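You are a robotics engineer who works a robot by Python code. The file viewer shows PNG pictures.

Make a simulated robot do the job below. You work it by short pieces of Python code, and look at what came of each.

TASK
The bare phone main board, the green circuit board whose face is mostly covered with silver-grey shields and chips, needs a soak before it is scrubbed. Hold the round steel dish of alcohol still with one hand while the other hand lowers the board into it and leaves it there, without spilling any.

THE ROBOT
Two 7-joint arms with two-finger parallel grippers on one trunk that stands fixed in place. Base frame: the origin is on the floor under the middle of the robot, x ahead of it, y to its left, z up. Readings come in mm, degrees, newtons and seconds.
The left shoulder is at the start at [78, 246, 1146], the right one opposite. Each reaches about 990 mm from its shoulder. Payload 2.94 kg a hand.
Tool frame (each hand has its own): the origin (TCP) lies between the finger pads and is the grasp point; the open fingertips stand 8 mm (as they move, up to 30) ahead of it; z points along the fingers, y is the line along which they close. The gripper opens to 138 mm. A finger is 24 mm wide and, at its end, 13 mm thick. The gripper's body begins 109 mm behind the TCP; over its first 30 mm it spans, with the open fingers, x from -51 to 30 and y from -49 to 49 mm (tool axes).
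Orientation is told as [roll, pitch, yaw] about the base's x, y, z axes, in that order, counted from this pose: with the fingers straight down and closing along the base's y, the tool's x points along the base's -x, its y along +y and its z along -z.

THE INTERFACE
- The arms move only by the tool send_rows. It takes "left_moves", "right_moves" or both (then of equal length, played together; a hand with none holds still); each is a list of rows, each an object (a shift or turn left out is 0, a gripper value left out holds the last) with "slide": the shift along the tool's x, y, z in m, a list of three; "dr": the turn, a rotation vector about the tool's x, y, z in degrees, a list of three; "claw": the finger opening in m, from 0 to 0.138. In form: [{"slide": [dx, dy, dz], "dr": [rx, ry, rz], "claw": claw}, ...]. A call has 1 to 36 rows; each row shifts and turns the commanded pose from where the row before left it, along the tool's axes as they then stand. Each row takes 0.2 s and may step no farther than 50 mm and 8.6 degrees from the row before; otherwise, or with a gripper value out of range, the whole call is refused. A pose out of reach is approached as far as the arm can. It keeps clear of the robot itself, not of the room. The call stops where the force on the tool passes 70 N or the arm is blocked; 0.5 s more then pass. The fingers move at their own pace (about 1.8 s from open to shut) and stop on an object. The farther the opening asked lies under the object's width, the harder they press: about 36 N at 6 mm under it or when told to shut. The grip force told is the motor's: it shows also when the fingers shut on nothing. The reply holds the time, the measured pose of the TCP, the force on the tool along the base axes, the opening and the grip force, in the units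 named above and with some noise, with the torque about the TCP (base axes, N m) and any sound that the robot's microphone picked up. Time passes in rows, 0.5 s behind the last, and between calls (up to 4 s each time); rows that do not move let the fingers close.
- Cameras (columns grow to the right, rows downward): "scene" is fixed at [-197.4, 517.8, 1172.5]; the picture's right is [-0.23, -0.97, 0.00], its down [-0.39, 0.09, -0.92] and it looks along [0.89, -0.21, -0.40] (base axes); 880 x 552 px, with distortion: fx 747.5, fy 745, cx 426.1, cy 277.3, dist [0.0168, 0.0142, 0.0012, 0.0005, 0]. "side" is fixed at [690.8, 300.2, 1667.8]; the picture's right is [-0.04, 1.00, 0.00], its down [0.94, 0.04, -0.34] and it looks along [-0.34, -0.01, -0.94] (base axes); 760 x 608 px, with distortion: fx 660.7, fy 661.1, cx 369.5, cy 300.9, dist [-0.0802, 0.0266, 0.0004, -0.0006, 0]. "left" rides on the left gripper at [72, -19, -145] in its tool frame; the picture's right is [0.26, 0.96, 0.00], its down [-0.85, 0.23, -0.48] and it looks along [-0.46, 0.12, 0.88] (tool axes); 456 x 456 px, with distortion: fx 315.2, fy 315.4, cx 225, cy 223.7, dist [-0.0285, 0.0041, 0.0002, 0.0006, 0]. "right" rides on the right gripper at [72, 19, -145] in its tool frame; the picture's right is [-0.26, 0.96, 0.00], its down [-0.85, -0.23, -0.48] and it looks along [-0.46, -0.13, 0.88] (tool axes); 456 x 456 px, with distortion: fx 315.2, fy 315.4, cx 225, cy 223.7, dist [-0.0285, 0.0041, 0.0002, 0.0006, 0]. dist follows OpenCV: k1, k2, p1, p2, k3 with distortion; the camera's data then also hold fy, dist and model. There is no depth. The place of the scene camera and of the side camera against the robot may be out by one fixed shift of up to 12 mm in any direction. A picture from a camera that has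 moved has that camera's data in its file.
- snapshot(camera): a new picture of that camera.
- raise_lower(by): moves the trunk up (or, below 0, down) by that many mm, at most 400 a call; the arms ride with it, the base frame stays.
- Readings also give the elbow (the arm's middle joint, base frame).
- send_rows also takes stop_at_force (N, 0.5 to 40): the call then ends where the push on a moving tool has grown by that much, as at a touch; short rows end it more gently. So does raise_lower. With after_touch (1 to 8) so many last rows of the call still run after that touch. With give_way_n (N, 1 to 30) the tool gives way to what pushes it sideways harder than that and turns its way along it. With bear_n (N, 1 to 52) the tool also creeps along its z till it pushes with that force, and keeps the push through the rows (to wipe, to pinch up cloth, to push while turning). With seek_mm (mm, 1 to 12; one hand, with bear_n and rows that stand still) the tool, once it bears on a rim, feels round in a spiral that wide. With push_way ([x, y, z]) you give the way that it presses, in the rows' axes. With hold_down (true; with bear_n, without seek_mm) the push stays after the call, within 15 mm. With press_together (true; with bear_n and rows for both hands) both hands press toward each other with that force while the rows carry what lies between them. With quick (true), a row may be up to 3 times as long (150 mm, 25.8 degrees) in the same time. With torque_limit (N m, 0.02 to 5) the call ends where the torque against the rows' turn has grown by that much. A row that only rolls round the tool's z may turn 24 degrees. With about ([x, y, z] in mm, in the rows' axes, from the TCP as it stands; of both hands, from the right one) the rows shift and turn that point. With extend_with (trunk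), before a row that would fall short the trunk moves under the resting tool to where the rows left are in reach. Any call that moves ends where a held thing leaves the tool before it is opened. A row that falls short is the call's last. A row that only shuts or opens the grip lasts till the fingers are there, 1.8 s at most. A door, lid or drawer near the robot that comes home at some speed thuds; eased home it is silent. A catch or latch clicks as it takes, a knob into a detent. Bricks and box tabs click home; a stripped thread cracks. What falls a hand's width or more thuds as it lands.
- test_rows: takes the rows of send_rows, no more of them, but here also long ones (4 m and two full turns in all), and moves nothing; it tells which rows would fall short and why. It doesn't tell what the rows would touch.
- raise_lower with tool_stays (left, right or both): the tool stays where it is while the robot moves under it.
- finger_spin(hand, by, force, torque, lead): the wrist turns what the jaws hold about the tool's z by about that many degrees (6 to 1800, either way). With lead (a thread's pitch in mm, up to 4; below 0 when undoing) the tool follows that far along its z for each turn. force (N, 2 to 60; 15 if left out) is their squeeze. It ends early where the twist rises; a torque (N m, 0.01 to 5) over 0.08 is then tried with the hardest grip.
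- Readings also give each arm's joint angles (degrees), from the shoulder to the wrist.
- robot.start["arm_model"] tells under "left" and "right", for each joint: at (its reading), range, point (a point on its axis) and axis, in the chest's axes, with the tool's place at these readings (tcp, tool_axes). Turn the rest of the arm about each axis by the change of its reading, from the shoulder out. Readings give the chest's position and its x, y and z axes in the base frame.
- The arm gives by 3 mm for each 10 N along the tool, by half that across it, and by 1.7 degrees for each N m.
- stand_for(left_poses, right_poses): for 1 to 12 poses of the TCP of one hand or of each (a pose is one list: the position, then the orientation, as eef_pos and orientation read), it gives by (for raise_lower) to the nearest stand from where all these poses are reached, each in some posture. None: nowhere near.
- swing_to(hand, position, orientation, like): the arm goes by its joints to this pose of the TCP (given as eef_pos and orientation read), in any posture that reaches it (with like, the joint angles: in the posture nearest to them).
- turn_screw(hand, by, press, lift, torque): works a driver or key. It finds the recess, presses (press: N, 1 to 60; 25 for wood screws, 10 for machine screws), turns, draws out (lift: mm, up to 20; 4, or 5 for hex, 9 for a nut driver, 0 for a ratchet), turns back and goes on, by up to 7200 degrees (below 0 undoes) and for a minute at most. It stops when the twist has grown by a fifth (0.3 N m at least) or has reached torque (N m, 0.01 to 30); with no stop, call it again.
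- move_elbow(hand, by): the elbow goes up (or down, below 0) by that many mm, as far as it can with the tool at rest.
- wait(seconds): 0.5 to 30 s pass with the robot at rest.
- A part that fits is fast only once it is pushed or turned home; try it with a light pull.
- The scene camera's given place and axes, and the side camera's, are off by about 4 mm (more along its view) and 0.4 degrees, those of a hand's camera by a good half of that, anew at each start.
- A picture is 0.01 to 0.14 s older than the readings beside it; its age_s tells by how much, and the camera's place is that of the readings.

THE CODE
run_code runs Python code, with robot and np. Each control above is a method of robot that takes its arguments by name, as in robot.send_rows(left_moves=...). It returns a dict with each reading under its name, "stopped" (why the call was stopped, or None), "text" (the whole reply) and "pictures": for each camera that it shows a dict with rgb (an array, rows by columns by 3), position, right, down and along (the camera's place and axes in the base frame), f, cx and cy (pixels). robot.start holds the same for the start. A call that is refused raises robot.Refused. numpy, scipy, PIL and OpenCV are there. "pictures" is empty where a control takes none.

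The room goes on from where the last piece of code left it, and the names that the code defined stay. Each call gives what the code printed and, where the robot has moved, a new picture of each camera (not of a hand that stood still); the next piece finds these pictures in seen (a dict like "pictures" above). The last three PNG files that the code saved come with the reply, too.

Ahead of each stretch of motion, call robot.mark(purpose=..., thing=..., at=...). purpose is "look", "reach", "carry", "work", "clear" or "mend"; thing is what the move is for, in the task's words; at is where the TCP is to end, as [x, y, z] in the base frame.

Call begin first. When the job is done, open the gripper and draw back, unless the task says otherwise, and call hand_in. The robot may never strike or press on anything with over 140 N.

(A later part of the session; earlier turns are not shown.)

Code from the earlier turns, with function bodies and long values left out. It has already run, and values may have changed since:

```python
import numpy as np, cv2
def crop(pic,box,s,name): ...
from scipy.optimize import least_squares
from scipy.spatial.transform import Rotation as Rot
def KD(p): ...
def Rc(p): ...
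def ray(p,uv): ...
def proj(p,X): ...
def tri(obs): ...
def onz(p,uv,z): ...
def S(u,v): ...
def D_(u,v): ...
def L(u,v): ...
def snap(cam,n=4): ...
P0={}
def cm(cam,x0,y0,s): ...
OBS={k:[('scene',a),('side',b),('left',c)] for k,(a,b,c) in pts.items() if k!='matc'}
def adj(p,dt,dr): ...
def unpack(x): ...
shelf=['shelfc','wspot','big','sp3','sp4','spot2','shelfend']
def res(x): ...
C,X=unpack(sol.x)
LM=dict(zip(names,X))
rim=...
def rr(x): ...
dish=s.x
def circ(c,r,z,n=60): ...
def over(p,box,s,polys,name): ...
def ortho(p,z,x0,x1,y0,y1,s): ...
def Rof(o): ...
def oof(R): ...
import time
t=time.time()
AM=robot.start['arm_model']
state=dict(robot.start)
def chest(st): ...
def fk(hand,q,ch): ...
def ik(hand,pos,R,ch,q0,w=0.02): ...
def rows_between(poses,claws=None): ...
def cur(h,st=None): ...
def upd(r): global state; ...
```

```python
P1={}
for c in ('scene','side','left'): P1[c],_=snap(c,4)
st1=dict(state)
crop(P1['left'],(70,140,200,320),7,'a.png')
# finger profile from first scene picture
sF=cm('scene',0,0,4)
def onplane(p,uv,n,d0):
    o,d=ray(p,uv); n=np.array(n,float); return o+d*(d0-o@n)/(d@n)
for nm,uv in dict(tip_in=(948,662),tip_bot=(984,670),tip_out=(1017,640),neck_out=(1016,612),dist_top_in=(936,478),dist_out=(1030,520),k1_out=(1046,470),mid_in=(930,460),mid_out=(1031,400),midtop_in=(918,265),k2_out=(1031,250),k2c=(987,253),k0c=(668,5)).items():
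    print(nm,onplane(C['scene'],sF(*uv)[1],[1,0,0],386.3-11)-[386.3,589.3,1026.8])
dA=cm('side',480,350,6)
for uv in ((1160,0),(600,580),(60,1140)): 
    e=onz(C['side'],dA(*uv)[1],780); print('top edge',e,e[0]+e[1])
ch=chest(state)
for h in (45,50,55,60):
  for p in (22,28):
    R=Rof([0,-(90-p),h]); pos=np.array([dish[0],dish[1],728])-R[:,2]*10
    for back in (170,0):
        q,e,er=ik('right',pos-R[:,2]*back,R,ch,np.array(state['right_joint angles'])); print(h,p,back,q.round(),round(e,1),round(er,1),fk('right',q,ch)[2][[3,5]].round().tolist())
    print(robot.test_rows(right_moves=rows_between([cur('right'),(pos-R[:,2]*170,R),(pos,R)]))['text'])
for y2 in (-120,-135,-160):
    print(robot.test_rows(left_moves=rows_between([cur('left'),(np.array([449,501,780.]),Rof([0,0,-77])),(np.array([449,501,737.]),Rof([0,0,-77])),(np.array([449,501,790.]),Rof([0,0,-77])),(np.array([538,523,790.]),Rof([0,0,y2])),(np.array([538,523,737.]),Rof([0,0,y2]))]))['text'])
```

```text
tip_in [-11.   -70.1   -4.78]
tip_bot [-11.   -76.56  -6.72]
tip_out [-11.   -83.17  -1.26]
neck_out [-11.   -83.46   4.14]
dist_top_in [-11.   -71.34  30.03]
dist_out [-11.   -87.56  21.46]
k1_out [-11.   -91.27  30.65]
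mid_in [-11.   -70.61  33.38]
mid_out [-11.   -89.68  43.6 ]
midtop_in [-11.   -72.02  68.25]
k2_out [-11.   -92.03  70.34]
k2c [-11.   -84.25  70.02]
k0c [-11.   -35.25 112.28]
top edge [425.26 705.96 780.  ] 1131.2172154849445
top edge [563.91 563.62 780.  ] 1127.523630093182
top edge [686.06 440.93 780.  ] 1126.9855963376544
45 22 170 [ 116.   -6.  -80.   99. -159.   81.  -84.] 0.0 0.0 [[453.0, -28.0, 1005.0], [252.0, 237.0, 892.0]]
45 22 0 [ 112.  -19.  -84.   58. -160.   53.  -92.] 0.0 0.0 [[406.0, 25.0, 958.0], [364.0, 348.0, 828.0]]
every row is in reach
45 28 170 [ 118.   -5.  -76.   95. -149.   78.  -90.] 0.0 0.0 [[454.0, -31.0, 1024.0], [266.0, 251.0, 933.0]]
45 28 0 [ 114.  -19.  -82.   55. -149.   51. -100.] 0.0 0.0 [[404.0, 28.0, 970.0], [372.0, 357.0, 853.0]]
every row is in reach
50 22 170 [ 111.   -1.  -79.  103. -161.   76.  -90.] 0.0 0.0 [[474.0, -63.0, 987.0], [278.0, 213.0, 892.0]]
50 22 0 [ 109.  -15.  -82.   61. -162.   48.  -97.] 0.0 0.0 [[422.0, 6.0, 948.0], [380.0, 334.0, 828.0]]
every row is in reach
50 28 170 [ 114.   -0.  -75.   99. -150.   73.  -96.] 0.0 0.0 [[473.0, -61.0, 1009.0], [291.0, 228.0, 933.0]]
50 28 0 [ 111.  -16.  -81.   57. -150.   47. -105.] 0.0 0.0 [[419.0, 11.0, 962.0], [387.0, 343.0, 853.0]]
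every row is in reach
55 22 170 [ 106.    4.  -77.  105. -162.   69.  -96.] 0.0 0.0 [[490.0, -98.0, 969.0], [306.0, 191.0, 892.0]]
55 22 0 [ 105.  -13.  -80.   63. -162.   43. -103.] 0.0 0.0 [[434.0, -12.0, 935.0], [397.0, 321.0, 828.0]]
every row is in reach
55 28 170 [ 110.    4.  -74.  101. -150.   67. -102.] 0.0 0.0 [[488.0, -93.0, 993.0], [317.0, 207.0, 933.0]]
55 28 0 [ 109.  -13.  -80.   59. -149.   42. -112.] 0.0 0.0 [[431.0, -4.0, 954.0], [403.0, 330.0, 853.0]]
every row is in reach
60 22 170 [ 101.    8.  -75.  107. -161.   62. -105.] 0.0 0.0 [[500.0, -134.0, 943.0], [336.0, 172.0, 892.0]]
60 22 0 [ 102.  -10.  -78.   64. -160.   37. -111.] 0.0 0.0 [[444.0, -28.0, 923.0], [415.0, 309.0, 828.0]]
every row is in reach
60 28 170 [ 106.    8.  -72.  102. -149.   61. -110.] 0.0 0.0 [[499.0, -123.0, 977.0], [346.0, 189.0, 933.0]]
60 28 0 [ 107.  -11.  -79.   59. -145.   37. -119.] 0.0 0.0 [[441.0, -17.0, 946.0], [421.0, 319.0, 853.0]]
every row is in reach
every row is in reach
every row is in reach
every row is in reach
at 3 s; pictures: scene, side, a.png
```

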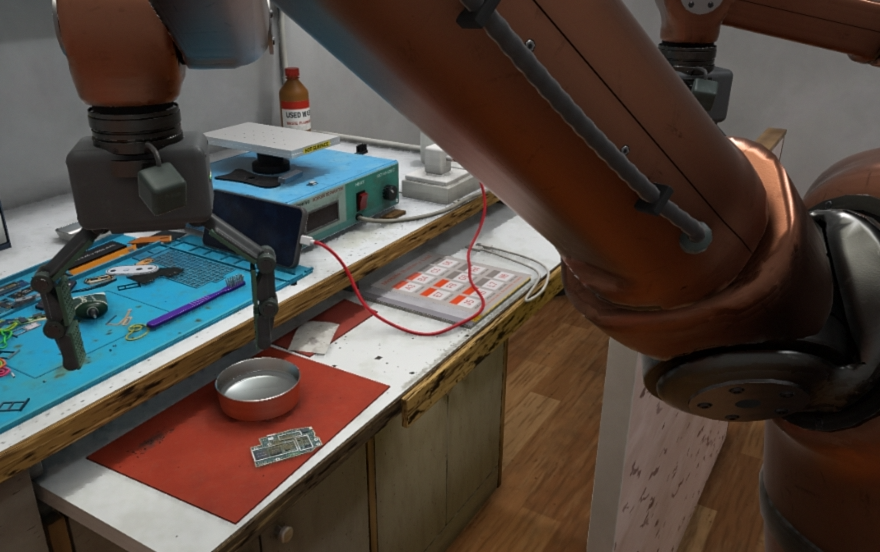

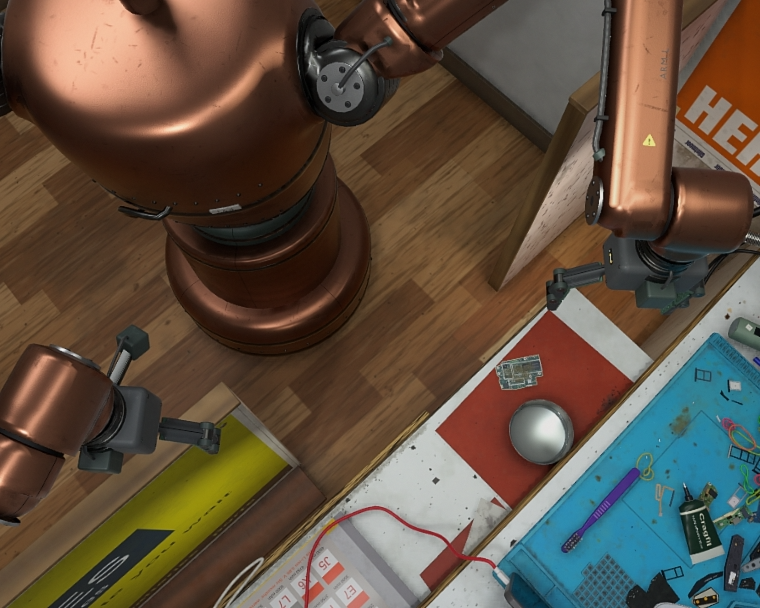

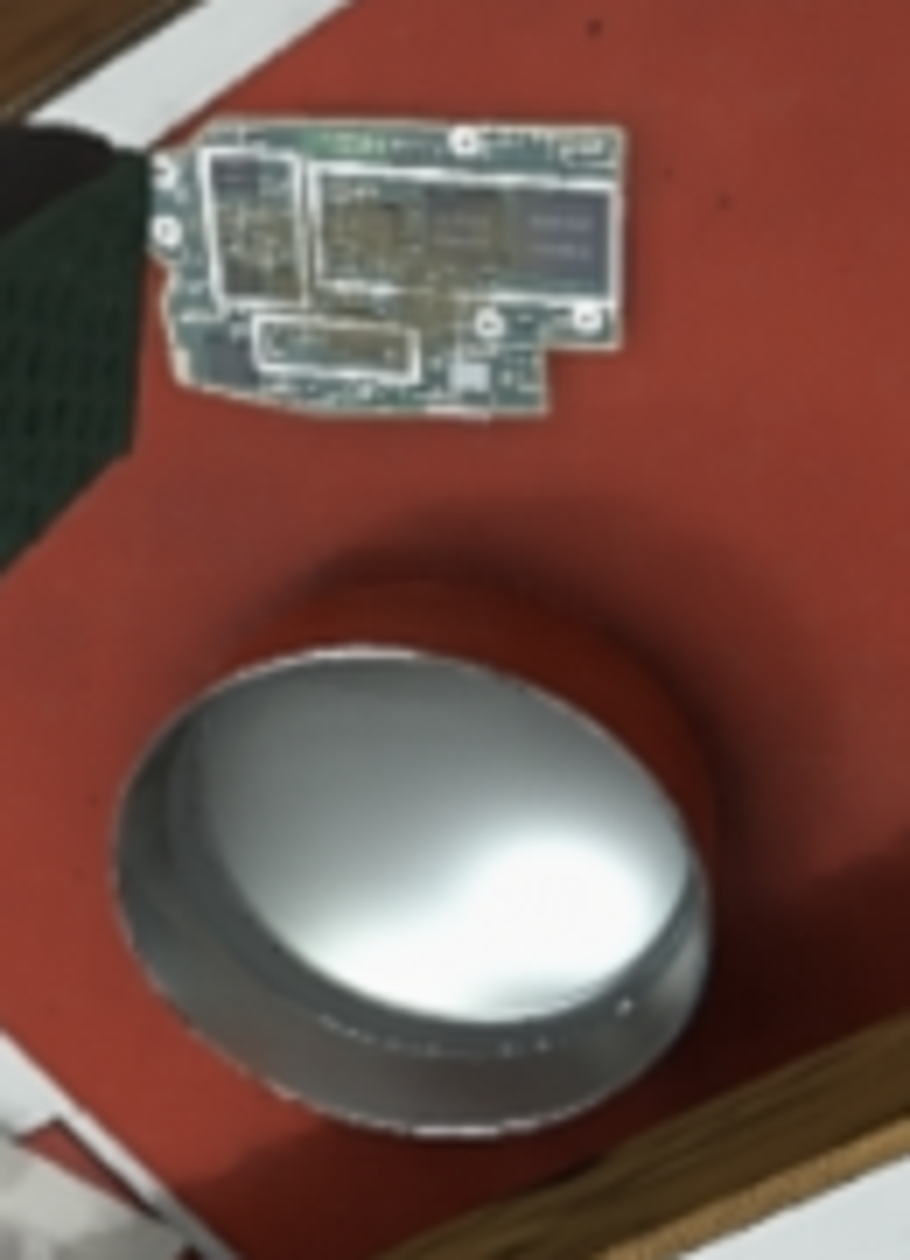

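```python
from scipy.spatial.transform import Slerp
def ease(n): t=np.linspace(0,1,n+1); return t*t*(3-2*t)
def bez(ctrl,s):
    Q=[np.array(c,float) for c in ctrl]
    while len(Q)>1: Q=[(1-s)*a+s*b for a,b in zip(Q[:-1],Q[1:])]
    return Q[0]
def path(ctrl,Ra,Rb,n,rs=None):
    sl=Slerp([0,1],Rot.from_matrix([Ra,Rb]))
    return [(bez(ctrl,s),sl(float(np.clip(rs(s) if rs else s,0,1))).as_matrix()) for s in ease(n)]
def follow(hand,poses,every=3):
    q=np.array(state[hand+'_joint angles'],float); ch=chest(state); out=[]
    for i,(p,R) in enumerate(poses):
        q,e,er=ik(hand,p,R,ch,q); J=fk(hand,q,ch)[2]; out.append((q,J))
        if i%every==0 or i==len(poses)-1: print(i,p.round(),q.round(),round(e,1),J[[3,5]].round().tolist())
    return out
for y1,y2 in ((-76.7,-168),(103.3,12)):
    a=path([cur('left')[0],[449,501,780]],cur('left')[1],Rof([0,0,y1]),9)
    b=path([[449,501,780],[538,523,780]],Rof([0,0,y1]),Rof([0,0,y2]),9)
    ps=a+b[1:]+[(np.array([538,523,739.]),Rof([0,0,y2]))]
    follow('left',ps,9); print(robot.test_rows(left_moves=rows_between(ps))['text'])
RR=Rof([0,-62,62]); gR=np.array([dish[0],dish[1],729])-RR[:,2]*13
preR=gR-RR[:,2]*175
pr=path([cur('right')[0],[500,230,885],preR],cur('right')[1],RR,20)
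o=follow('right',pr,2)
def dpart(P_):
    P_=np.atleast_2d(P_); c=(LM['part1']+LM['part2'])/2; a=np.array([1,-1,0])/2**.5; b=np.array([1,1,0])/2**.5
    d=P_-c; return np.sqrt(np.maximum(-d@a,0)**2+np.maximum(abs(d@b)-18,0)**2+np.maximum(d[:,2],0)**2)
for (p,R),(q,J) in zip(pr,o):
    tips=[p+R@[x,y,15] for x in(-12,12) for y in(-85,85)]
    fa=[J[3]+(J[5]-J[3])*t for t in np.linspace(0,1,10)]
    print(dpart(tips).min().round(),dpart(p+R@[80,19,-160]).round(),dpart(fa).min().round(),end=' | ')
```

```text
0 [387. 588. 867.] [ 55. 142. -52. 123. 127. -69.   3.] 0.0 [[53.0, 515.0, 1228.0], [388.0, 589.0, 1124.0]]
9 [449. 501. 780.] [ 57. 125. -51. 133. 110. -67. -48.] 0.0 [[121.0, 574.0, 1161.0], [449.0, 501.0, 1037.0]]
18 [538. 523. 780.] [  61.  109.  -48.  116.  104.  -79. -140.] 0.0 [[192.0, 599.0, 1093.0], [538.0, 523.0, 1037.0]]
19 [538. 523. 739.] [  58.  107.  -51.  117.  101.  -75. -139.] 0.0 [[198.0, 601.0, 1081.0], [538.0, 523.0, 996.0]]
every row is in reach
0 [387. 588. 867.] [ 55. 142. -52. 123. 127. -69.   3.] 0.0 [[53.0, 515.0, 1228.0], [388.0, 589.0, 1124.0]]
9 [449. 501. 780.] [ 19. 140. -25. 129. 126. -48. 121.] 0.0 [[164.0, 497.0, 1253.0], [449.0, 501.0, 1037.0]]
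18 [538. 523. 780.] [ 25. 104.  -8. 115. 102. -84.  41.] 0.0 [[190.0, 607.0, 1064.0], [538.0, 523.0, 1037.0]]
19 [538. 523. 739.] [ 24. 101. -11. 115.  97. -82.  42.] 0.0 [[193.0, 611.0, 1038.0], [538.0, 523.0, 996.0]]
every row is in reach
0 [589.  23. 876.] [ 109.   38.  -63.   84.  -83.  102. -109.] 0.0 [[509.0, -306.0, 1055.0], [589.0, 23.0, 1133.0]]
2 [584.  34. 876.] [ 109.   38.  -63.   85.  -84.  101. -109.] 0.0 [[510.0, -302.0, 1055.0], [577.0, 30.0, 1133.0]]
4 [571.  65. 877.] [ 110.   36.  -63.   89.  -87.   98. -108.] 0.0 [[511.0, -289.0, 1057.0], [546.0, 48.0, 1132.0]]
6 [553. 109. 876.] [ 111.   33.  -62.   93.  -91.   93. -107.] 0.0 [[513.0, -269.0, 1059.0], [503.0, 72.0, 1126.0]]
8 [532. 161. 873.] [ 112.   29.  -62.   97.  -98.   87. -107.] 0.0 [[514.0, -243.0, 1058.0], [458.0, 96.0, 1110.0]]
10 [512. 215. 866.] [ 112.   25.  -64.  101. -107.   81. -107.] 0.0 [[514.0, -214.0, 1054.0], [416.0, 118.0, 1084.0]]
12 [495. 266. 855.] [ 112.   20.  -66.  103. -117.   74. -107.] 0.0 [[512.0, -188.0, 1045.0], [385.0, 136.0, 1049.0]]
14 [480. 311. 843.] [ 111.   16.  -69.  105. -128.   68. -107.] 0.0 [[510.0, -165.0, 1031.0], [366.0, 152.0, 1010.0]]
16 [469. 346. 831.] [ 110.   13.  -71.  104. -137.   63. -108.] 0.0 [[507.0, -148.0, 1015.0], [357.0, 164.0, 974.0]]
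18 [463. 369. 821.] [ 109.   11.  -73.  104. -144.   59. -109.] 0.0 [[505.0, -138.0, 1002.0], [354.0, 173.0, 948.0]]
20 [461. 377. 817.] [ 108.   11.  -74.  103. -147.   57. -109.] 0.0 [[504.0, -135.0, 997.0], [354.0, 176.0, 938.0]]
58.0 [224.] 304.0 | 57.0 [224.] 304.0 | 54.0 [223.] 305.0 | 50.0 [221.] 305.0 | 46.0 [218.] 305.0 | 42.0 [215.] 305.0 | 37.0 [211.] 303.0 | 34.0 [208.] 299.0 | 30.0 [206.] 293.0 | 34.0 [203.] 285.0 | 48.0 [200.] 274.0 | 71.0 [198.] 263.0 | 97.0 [195.] 251.0 | 125.0 [194.] 238.0 | 150.0 [193.] 225.0 | 174.0 [193.] 212.0 | 194.0 [195.] 200.0 | 211.0 [197.] 189.0 | 223.0 [198.] 181.0 | 231.0 [200.] 176.0 | 234.0 [201.] 174.0 |
at 3 s; pictures: scene, side
```

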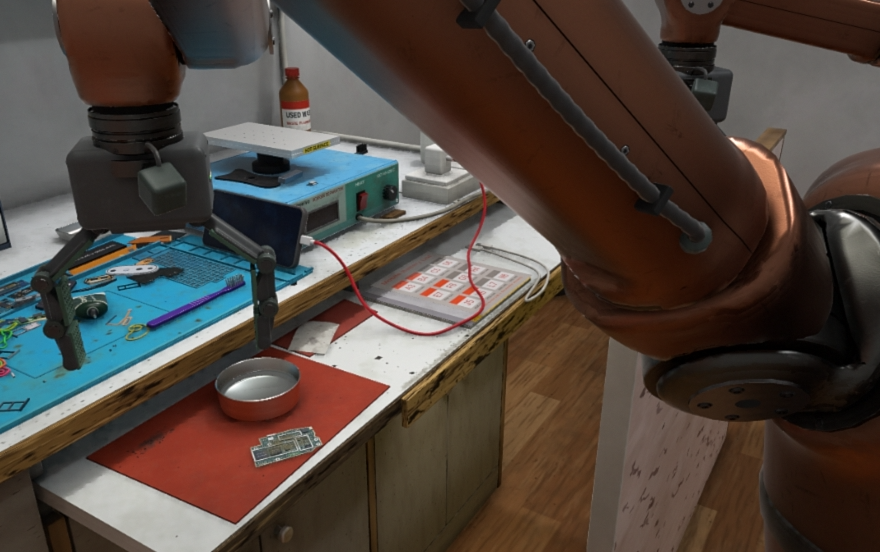

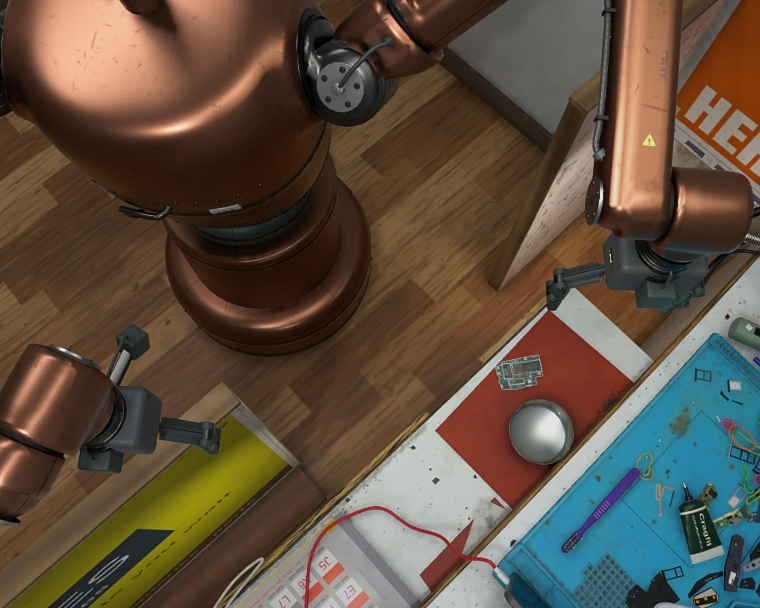

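```python
th=13.3; U=np.array([np.cos(np.radians(th)),np.sin(np.radians(th)),0]); V=np.array([-U[1],U[0],0])
bc=np.array([448.7,502.0,0])
hov=bc-1.8*U+[0,0,774]
n=22
pl=path([cur('left')[0],[440,510,850],hov],cur('left')[1],Rof([0,0,th-90]),n)
pr=path([cur('right')[0],[495,220,915],preR],cur('right')[1],RR,n)
lm=rows_between(pl,[56]*n); rm=rows_between(pr,[None]*11+[114]*11)
print(max(np.linalg.norm(r['slide']) for r in lm+rm),max(np.linalg.norm(r['dr']) for r in lm+rm))
t=robot.test_rows(left_moves=lm,right_moves=rm)['text']; print(t)
assert 'every row' in t
robot.mark(purpose='reach',thing='phone main board',at=hov.tolist())
r=upd(robot.send_rows(left_moves=lm,right_moves=rm))
cmd={'left':pl[-1],'right':pr[-1]}
```

```text
0.026102476676912036 5.808740841973241
every row is in reach
time: 7.6
left_eef_pos: [448.1, 502.9, 774.2]
left_orientation: [-0.1, -0.1, -76.5]
left_contact_force: [0.5, -0.7, 0.2]
left_wrist_torque: [0.02, 0.03, 0.0]
left_opening: 56.1
left_gripper_force: 0.1
left_joint angles: [59.0, 124.4, -53.6, 133.0, 108.5, -66.9, -47.3]
left_elbow: [119.9, 572.4, 1157.8]
right_eef_pos: [459.0, 375.2, 815.8]
right_orientation: [-0.1, -61.8, 62.0]
right_contact_force: [0.3, -0.6, -0.1]
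right_wrist_torque: [-0.01, 0.02, 0.01]
right_opening: 114.1
right_gripper_force: 0.0
right_joint angles: [111.1, 11.0, -76.3, 103.8, -146.5, 56.4, -105.3]
right_elbow: [506.6, -130.5, 1015.3]
left joints allow a turn about the tool's z of: [120.0, -220.0]
right joints allow a turn about the tool's z of: [330.0, -150.0]
trunk travel left (down, up): [-153.0, 581.0]
chest position: [96.6, -0.5, 981.8]
chest axes: [[0.9628, -0.0001, -0.2701], [0.0, 1.0, -0.0005], [0.2701, 0.0005, 0.9628]]
at 8 s; pictures: scene, right, left, side
```

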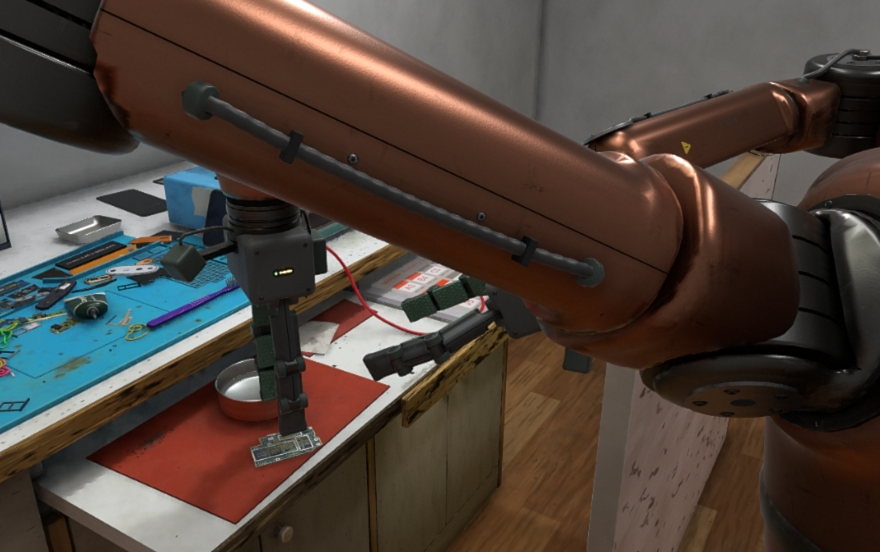

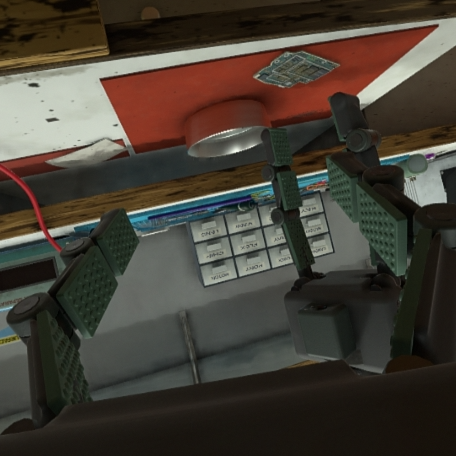

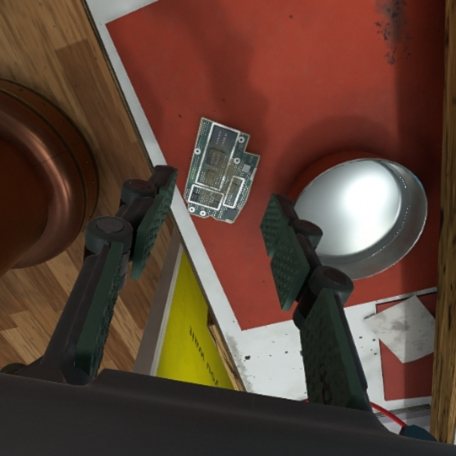

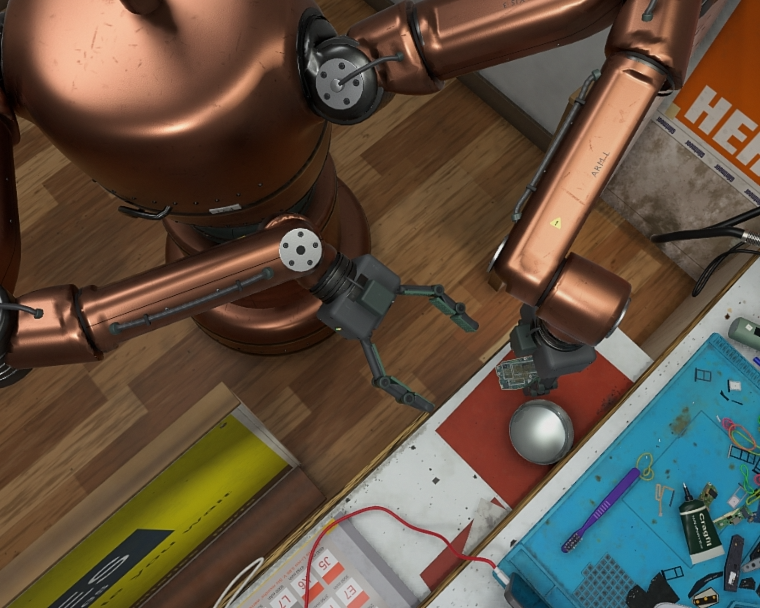

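```python
P2={}
for c in ('scene','side','left','right'): P2[c],_=snap(c,4)
st2=dict(state)
for c in ('left','right'):
    p,R=cur(c); print(c,R.T@(P2[c]['position']-p), (Rc(P2[c])@R).round(4).tolist())
crop(P2['left'],(130,100,330,260),7,'a.png')
crop(P2['left'],(270,135,440,295),7,'b.png')
crop(P2['right'],(170,35,390,225),6,'c.png')
```

```text
left [  71.25  -20.93 -146.09] [[0.2621, 0.965, 0.0006], [-0.8489, 0.2309, -0.4755], [-0.459, 0.1241, 0.8797]]
right [  71.35   17.31 -144.96] [[-0.2606, 0.9654, -0.0032], [-0.8491, -0.2308, -0.4752], [-0.4595, -0.1212, 0.8799]]
at 8 s; pictures: a.png, b.png, c.png
```

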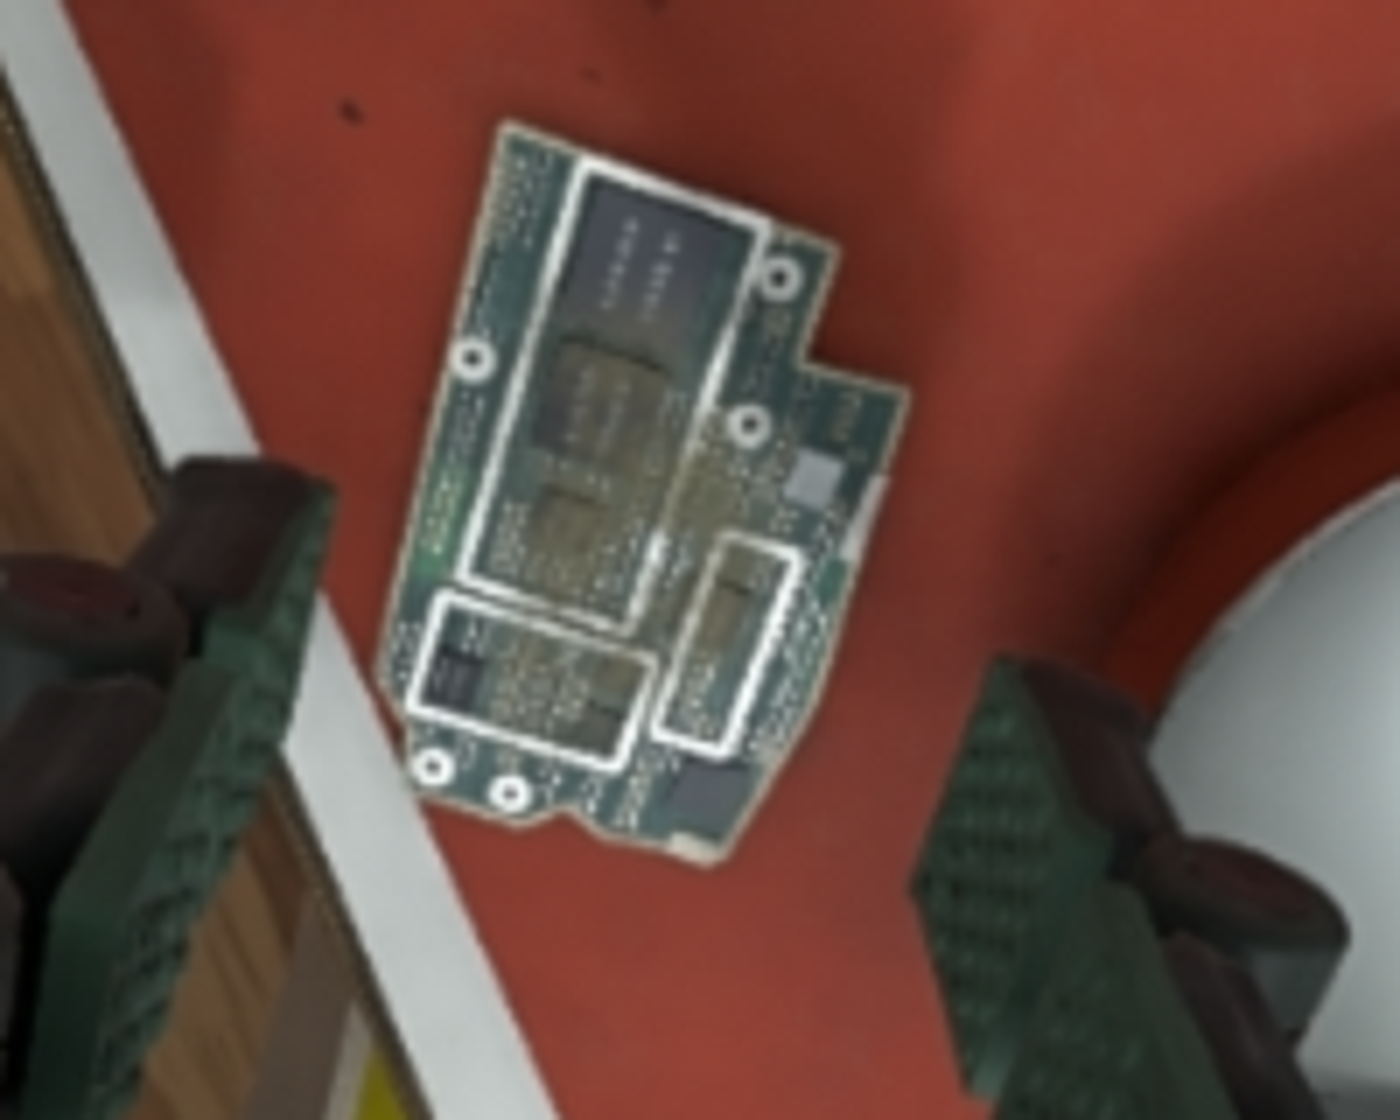

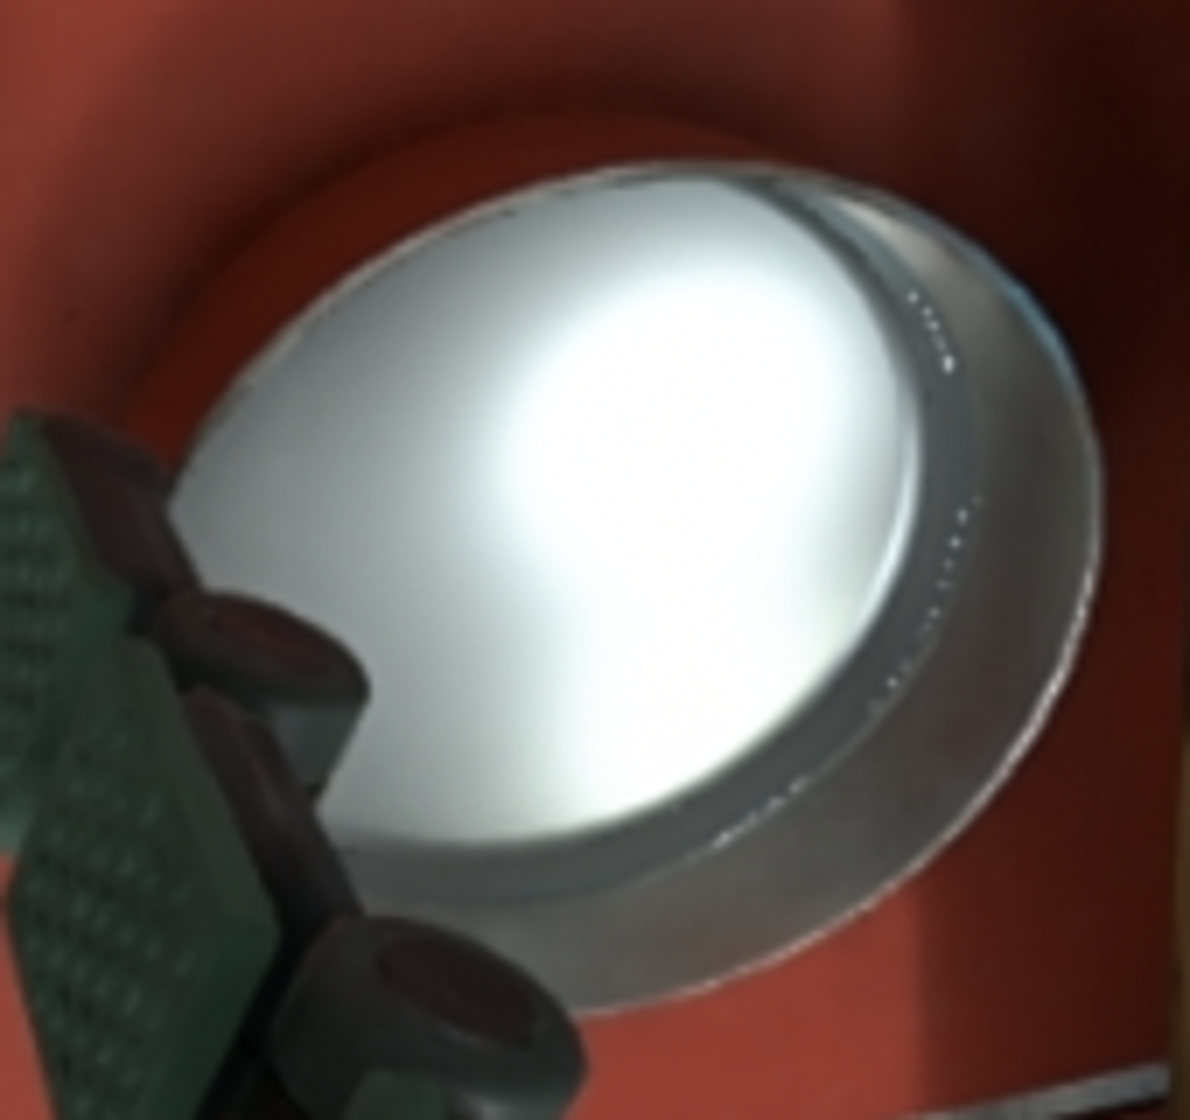

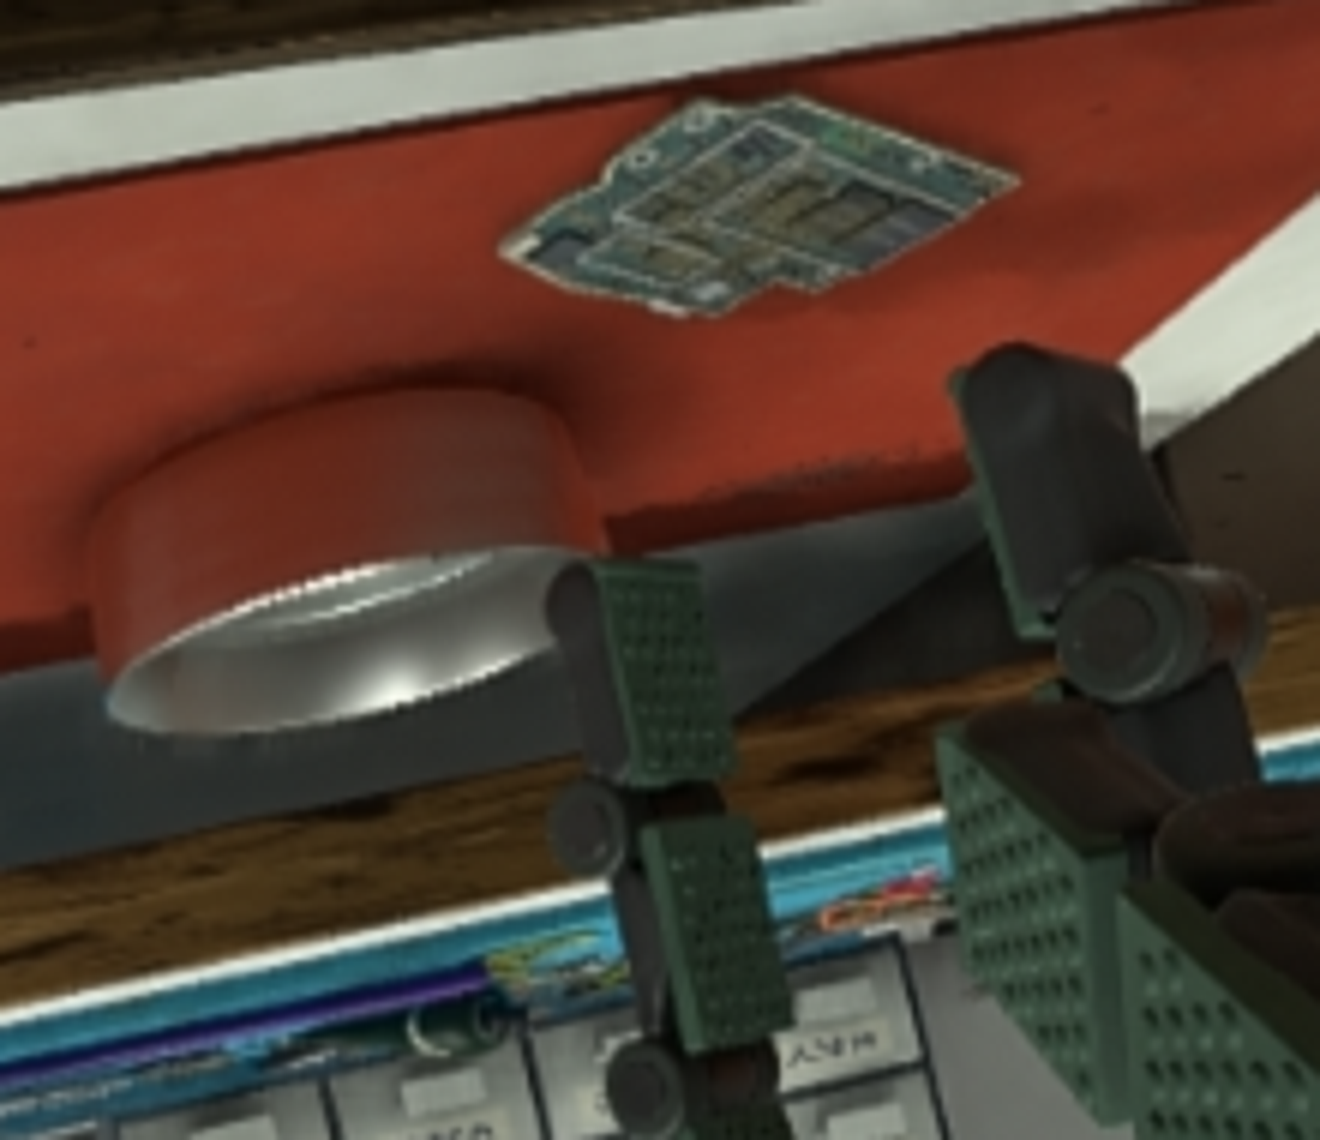

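```python
VW={'scene':P0['scene'],'side':P0['side'],'left':P0['left'],'right':P0['right'],'left1':P1['left'],'left2':P2['left'],'right2':P2['right']}
l1=cm('left1',70,140,7); l2=cm('left2',130,100,7); l2b=cm('left2',270,135,7); r2=cm('right2',170,35,6)
OB={k:list(v) for k,v in OBS.items()}
for k,l in {'b1':[l1(625,128),l2(503,120),r2(1020,182)],'b2':[l1(622,349),l2(840,246),r2(812,292)],'b3':[l1(548,414),l2(911,389),r2(718,316)],'b4':[l1(180,384),l2(716,868),r2(499,251)],'hole':[l1(464,141),l2(472,359),r2(926,161)],'spot':[l1(594,28),l2(349,111),r2(1101,108)]}.items(): OB[k]+=l
OB['h2']=[l1(587,318),l2(778,278),('side',D_(478,320))]
OB['h3']=[l1(489,324),l2(748,425),('side',D_(421,338))]
OB['h4']=[l1(166,233),l2(510,793),r2(640,158),('side',D_(233,321)),('scene',S(682,546))]
OB['h5']=[l2(432,767),r2(698,120),('scene',S(691,570))]
OB['ms2']=[l1(724,201),l2(590,73),('side',D_(533,239)),('scene',S(299,682))]
OB['ms3']=[r2(29,343),('side',D_(98,618)),('scene',S(803,340))]
RIM=[(c,uv) for c,l in rim.items() for uv in l]
RIM+=[l1(*a) for a in ((116,870),(140,765),(220,688),(360,651),(510,680),(620,757),(710,915),(680,1020),(580,1107),(450,1132),(290,1095),(160,985))]
RIM+=[l2b(*a) for a in ((240,378),(330,293),(450,217),(560,180),(700,163),(830,181),(950,230),(1040,318),(1090,425),(1100,520),(1085,615),(1035,730),(950,835),(850,912),(720,980),(610,1012))]
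RIM+=[r2(*a) for a in ((105,703),(160,640),(260,597),(350,572),(450,553),(540,547),(200,735),(300,727),(420,700),(510,666))]
FING=[((1,-1),l2(334,487)),((1,1),l2(998,658)),((-1,1),l2(910,888)),((-1,1),r2(599,563)),((1,1),r2(697,562)),((-1,-1),r2(950,376))]
FING=[(s_,o,st2) for s_,o in FING]
def bundle(VW,OB,RIM,FING):
    vs=list(VW); nm=list(OB); nv=len(vs)
    X0=np.array([tri([(VW[c],uv) for c,uv in OB[k]])[0] for k in nm])
    def unp(x):
        Cc={}
        for i,c in enumerate(vs):
            d=x[15+6*i:21+6*i].copy()
            if c in('scene','side'): d[:3]+=x[:3]
            else:
                m=x[3:9] if c.startswith('left') else x[9:15]; M=Rc(VW[c]).T
                d[:3]+=M@m[:3]; d[3:]+=M@m[3:]
            Cc[c]=adj(VW[c],d[:3],d[3:])
        o=15+6*nv; return Cc,x[o:o+4],x[o+4:o+7],x[o+7:].reshape(-1,3)
    by={c:[(i,uv) for i,k in enumerate(nm) for cc,uv in OB[k] if cc==c] for c in vs}
    tt=np.linspace(0,2*np.pi,181)
    def rs(x):
        Cc,d,f,X=unp(x); r=list(x[:3]/6)+list(x[3:6]/1.5)+list(x[6:9]/.16)+list(x[9:12]/1.5)+list(x[12:15]/.16)
        for i,c in enumerate(vs):
            fx=c in('scene','side'); r+=list(x[15+6*i:18+6*i]/(3.5 if fx else .6))+list(x[18+6*i:21+6*i]/(.27 if fx else .1))
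            if by[c]: r+=list(((proj(Cc[c],X[[i for i,_ in by[c]]])-np.array([uv for _,uv in by[c]]))/.4).ravel())
            uvs=np.array([uv for cc,uv in RIM if cc==c])
            if len(uvs):
                E=proj(Cc[c],np.c_[d[0]+d[3]*np.cos(tt),d[1]+d[3]*np.sin(tt),np.full(181,d[2])]); A=E[:-1];B=E[1:]-A
                W=uvs[:,None]-A; t=np.clip((W*B).sum(-1)/(B*B).sum(-1),0,1); Dv=W-t[...,None]*B; j=np.linalg.norm(Dv,axis=-1).argmin(1)
                dv=Dv[np.arange(len(j)),j]; r+=list((dv[:,0]*B[j,1]-dv[:,1]*B[j,0])/np.linalg.norm(B[j],axis=1)/.5)
        for (sx,sy),(c,uv),st in FING:
            p,R=cur('left',st); r+=list((proj(Cc[c],p+R@[sx*f[0],sy*(st['left_opening']/2+f[1]),f[2]])[0]-uv)/.6)
        r+=[(f[0]-11)/2,f[1]/1,(f[2]-28)/2]
        z=np.array([X[nm.index(k),2] for k in shelf]); r+=list((z-z.mean())/0.5)
        return np.array(r)
    s=least_squares(rs,np.r_[np.zeros(15+6*nv),dish,11,0,28,X0.ravel()],loss='soft_l1',x_scale='jac',max_nfev=40)
    Cc,d,f,X=unp(s.x); print('cost',s.cost,len(s.fun),s.x[:15]); print(s.x[15:15+6*nv].reshape(-1,6))
    return Cc,d,f,dict(zip(nm,X)),s.x
CC,dish2,fing,LM2,xx=bundle(VW,OB,RIM,FING)
print(dish2,fing)
for k in ('b1','b2','b3','b4','b5','hole','h2','h3','h4','h5','spot','ms2','ms3','matc','matr','spot2'): print(k,LM2[k])
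zb=np.mean([LM2[k][2] for k in ('hole','h2','h3','h4','h5')])
outl=np.array([onz(CC['left2'],l2(*a)[1],zb) for a in ((503,121),(839,246),(806,359),(910,389),(815,712),(717,867),(610,840),(572,812),(517,828),(418,796),(403,722),(377,678))])
p,R=cur('left'); print('outline in tool',((outl-p)@R).round(1).tolist()); print('dish in tool',(dish2[:3]-p)@R)
for (sx,sy),(c,uv),st in FING: print(sx,sy,c,(onplane(CC[c],uv,R[:,2],R[:,2]@p+fing[2])-p)@R)
for nm_,l in (('floor',((800,215),(880,320),(921,450),(890,600),(790,715),(650,808),(480,843))),('liq',((913,297),(950,363),(965,513),(935,610),(892,685),(800,785),(722,840)))):
    for z in (709.5,712,715,718,721):
        Q=np.array([onz(CC['left2'],l2b(*a)[1],z) for a in l]); print(nm_,z,np.linalg.norm(Q[:,:2]-dish2[:2],axis=1))
over(CC['right2'],(170,35,390,225),6,[circ(dish2,dish2[3],dish2[2]),circ(dish2,43,712),circ(dish2,41,709),np.vstack([outl,outl[:1]])],'a.png')
```

```text
cost 92.75013693206569 360 [-2.77 -8.16  0.42  3.6  -2.34 -0.35  0.03  0.09  0.09 -0.24  0.75  0.81  0.1   0.03 -0.04]
[[ 1.23 -1.53 -1.22 -0.16  0.06 -0.14]
 [-2.47 -0.25  1.39 -0.21 -0.07 -0.09]
 [ 0.01  0.17 -0.12  0.05  0.04  0.  ]
 [ 0.08 -0.03  0.14  0.01 -0.04  0.04]
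 [ 0.1  -0.22  0.15 -0.03 -0.05 -0.03]
 [ 0.11  0.53 -0.08  0.04 -0.02  0.01]
 [ 0.13  0.15 -0.04 -0.06  0.06 -0.01]]
[537.88 525.5  736.06  45.97] [11.62  0.7  28.58]
b1 [417.27 533.04 707.93]
b2 [450.5  538.   707.76]
b3 [463.56 529.26 708.09]
b4 [472.63 474.74 708.31]
b5 [439.14 466.63 708.17]
hole [424.65 511.76 708.06]
h2 [446.73 532.69 708.12]
h3 [451.56 518.6  707.34]
h4 [449.17 471.42 708.13]
h5 [440.53 470.31 708.  ]
spot [404.3  526.58 706.25]
ms2 [424.22 547.92 706.45]
ms3 [524.01 437.13 706.37]
matc [344.53 552.19 705.92]
matr [536.42 378.05 705.16]
spot2 [600.29 435.34 704.33]
outline in tool [[36.6, -22.8, 66.2], [33.8, 10.5, 66.2], [22.6, 10.7, 66.2], [22.4, 21.3, 66.2], [-13.1, 22.5, 66.3], [-33.5, 17.6, 66.3], [-33.4, 5.5, 66.3], [-31.1, 0.7, 66.3], [-34.6, -4.6, 66.3], [-33.6, -15.7, 66.4], [-25.5, -19.0, 66.3], [-21.3, -22.7, 66.3]]
dish in tool [ 1.08 92.64 37.98]
1 -1 left2 [ 11.63 -28.67  28.58]
1 1 left2 [11.48 28.87 28.58]
-1 1 left2 [-11.74  28.59  28.58]
-1 1 right2 [-9.98 30.25 28.58]
1 1 right2 [10.77 27.84 28.58]
-1 -1 right2 [-12.35 -29.45  28.58]
floor 709.5 [40.09 40.3  42.54 44.38 43.38 43.27 41.88]
floor 712 [40.03 39.63 41.25 42.58 41.33 41.2  40.1 ]
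floor 715 [40.03 38.9  39.76 40.44 38.88 38.71 38.  ]
floor 718 [40.11 38.28 38.35 38.35 36.44 36.23 35.94]
floor 721 [40.28 37.76 37.02 36.3  34.   33.75 33.93]
liq 709.5 [43.95 45.69 48.55 49.8  50.66 51.7  52.15]
liq 712 [43.25 44.66 46.96 47.93 48.63 49.52 49.95]
liq 715 [42.49 43.5  45.09 45.72 46.2  46.9  47.31]
liq 718 [41.83 42.41 43.28 43.53 43.79 44.29 44.67]
liq 721 [41.25 41.42 41.52 41.39 41.4  41.68 42.04]
at 8 s; pictures: a.png
```

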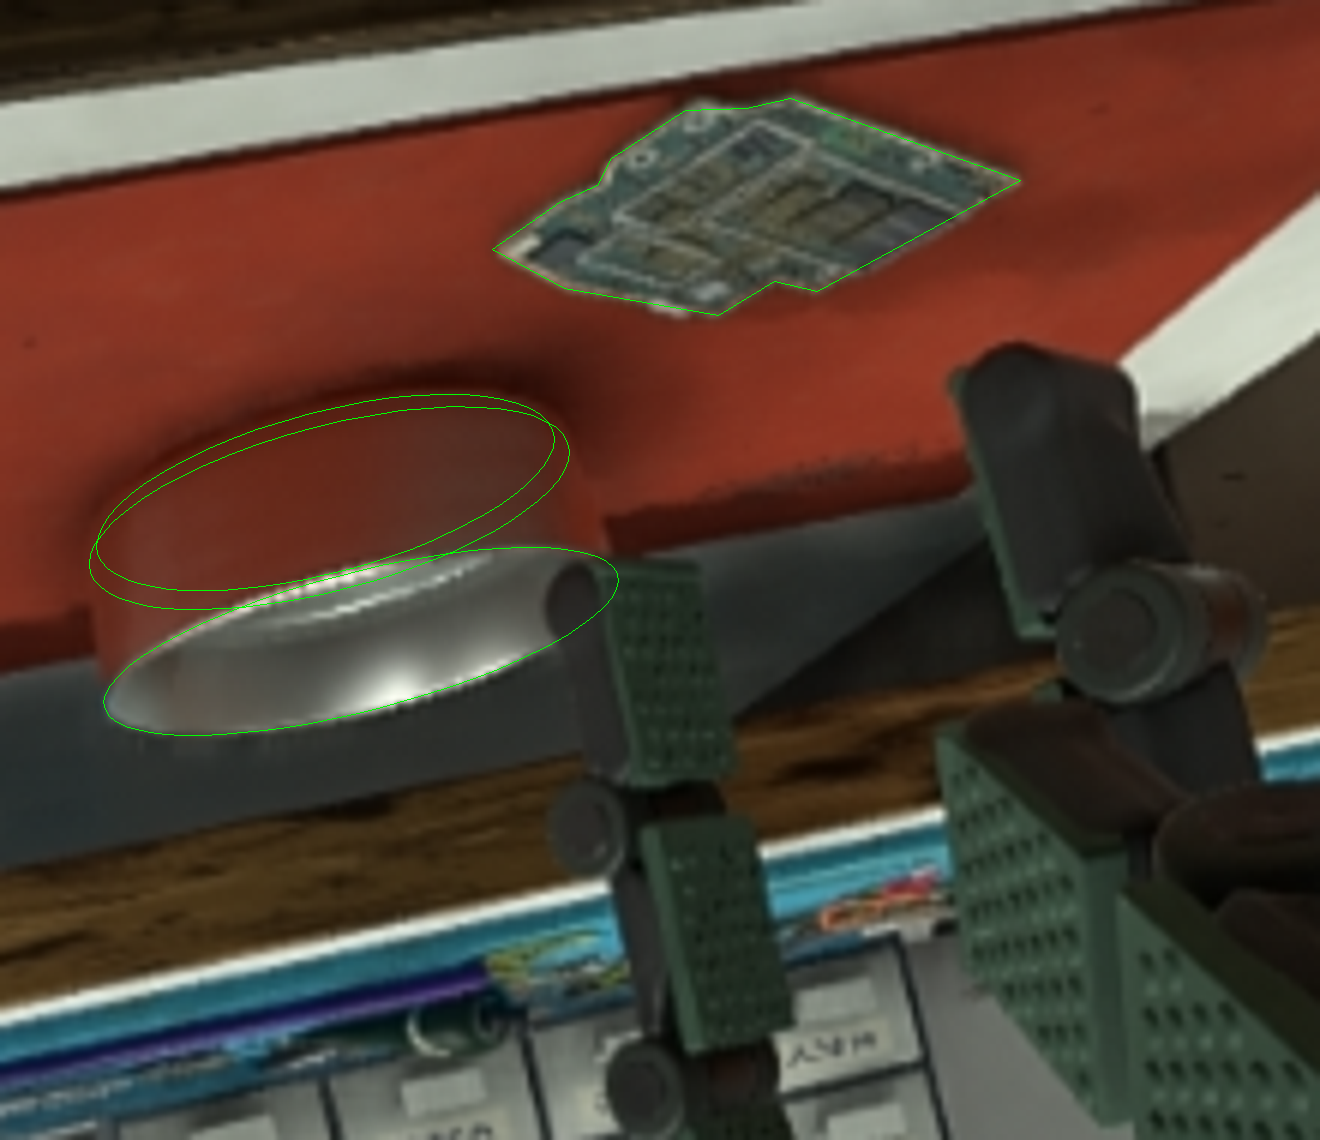

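```python
dish=dish2
p,R=cur('left')
steps=[(1.2,-0.5,4),(1.0,-0.5,5),(0.5,0,5),(0,0,5),(0,0,5),(0,0,4),(0,0,3),(0,0,2),(0,0,2)]+[(0,0,1)]*8
rows=[{'slide':[a/1000 for a in s_],'claw':0.052} for s_ in steps]
robot.mark(purpose='reach',thing='phone main board',at=(p+R@[2.7,-1,38]).tolist())
r=upd(robot.send_rows(left_moves=rows,stop_at_force=3))
P3={}
for c in ('left','right'): P3[c],_=snap(c,4)
st3=dict(state)
crop(P3['left'],(130,100,330,280),6,'a.png')
crop(P3['right'],(170,25,390,175),6,'c.png')
```

```text
time: 11.1
left_eef_pos: [445.2, 504.5, 737.2]
left_orientation: [-0.1, 0.0, -77.0]
left_contact_force: [0.2, -1.0, 2.9]
left_wrist_torque: [0.03, -0.02, 0.01]
left_opening: 51.5
left_gripper_force: 0.0
left_joint angles: [55.6, 122.4, -56.6, 133.7, 103.2, -62.0, -46.1]
left_elbow: [133.5, 583.7, 1150.9]
right_eef_pos: [458.8, 375.4, 815.4]
right_orientation: [-0.1, -61.8, 62.0]
right_contact_force: [-0.7, -0.5, 0.5]
right_wrist_torque: [0.01, -0.01, 0.0]
right_opening: 114.1
right_gripper_force: 0.0
right_joint angles: [111.1, 11.0, -76.3, 103.7, -146.6, 56.4, -105.3]
right_elbow: [506.6, -130.5, 1015.3]
left joints allow a turn about the tool's z of: [120.0, -220.0]
trunk travel left (down, up): [-153.0, 581.0]
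chest position: [96.5, -0.7, 981.8]
chest axes: [[0.9628, -0.0001, -0.2701], [0.0, 1.0, -0.0003], [0.2701, 0.0003, 0.9628]]
stopped in row 15 (left hand): the force on the tool changed by as much as was asked; the commanded pose now lies on the row's line, as far along as the tool got
at 11 s; pictures: scene, left, side, a.png, c.png
```

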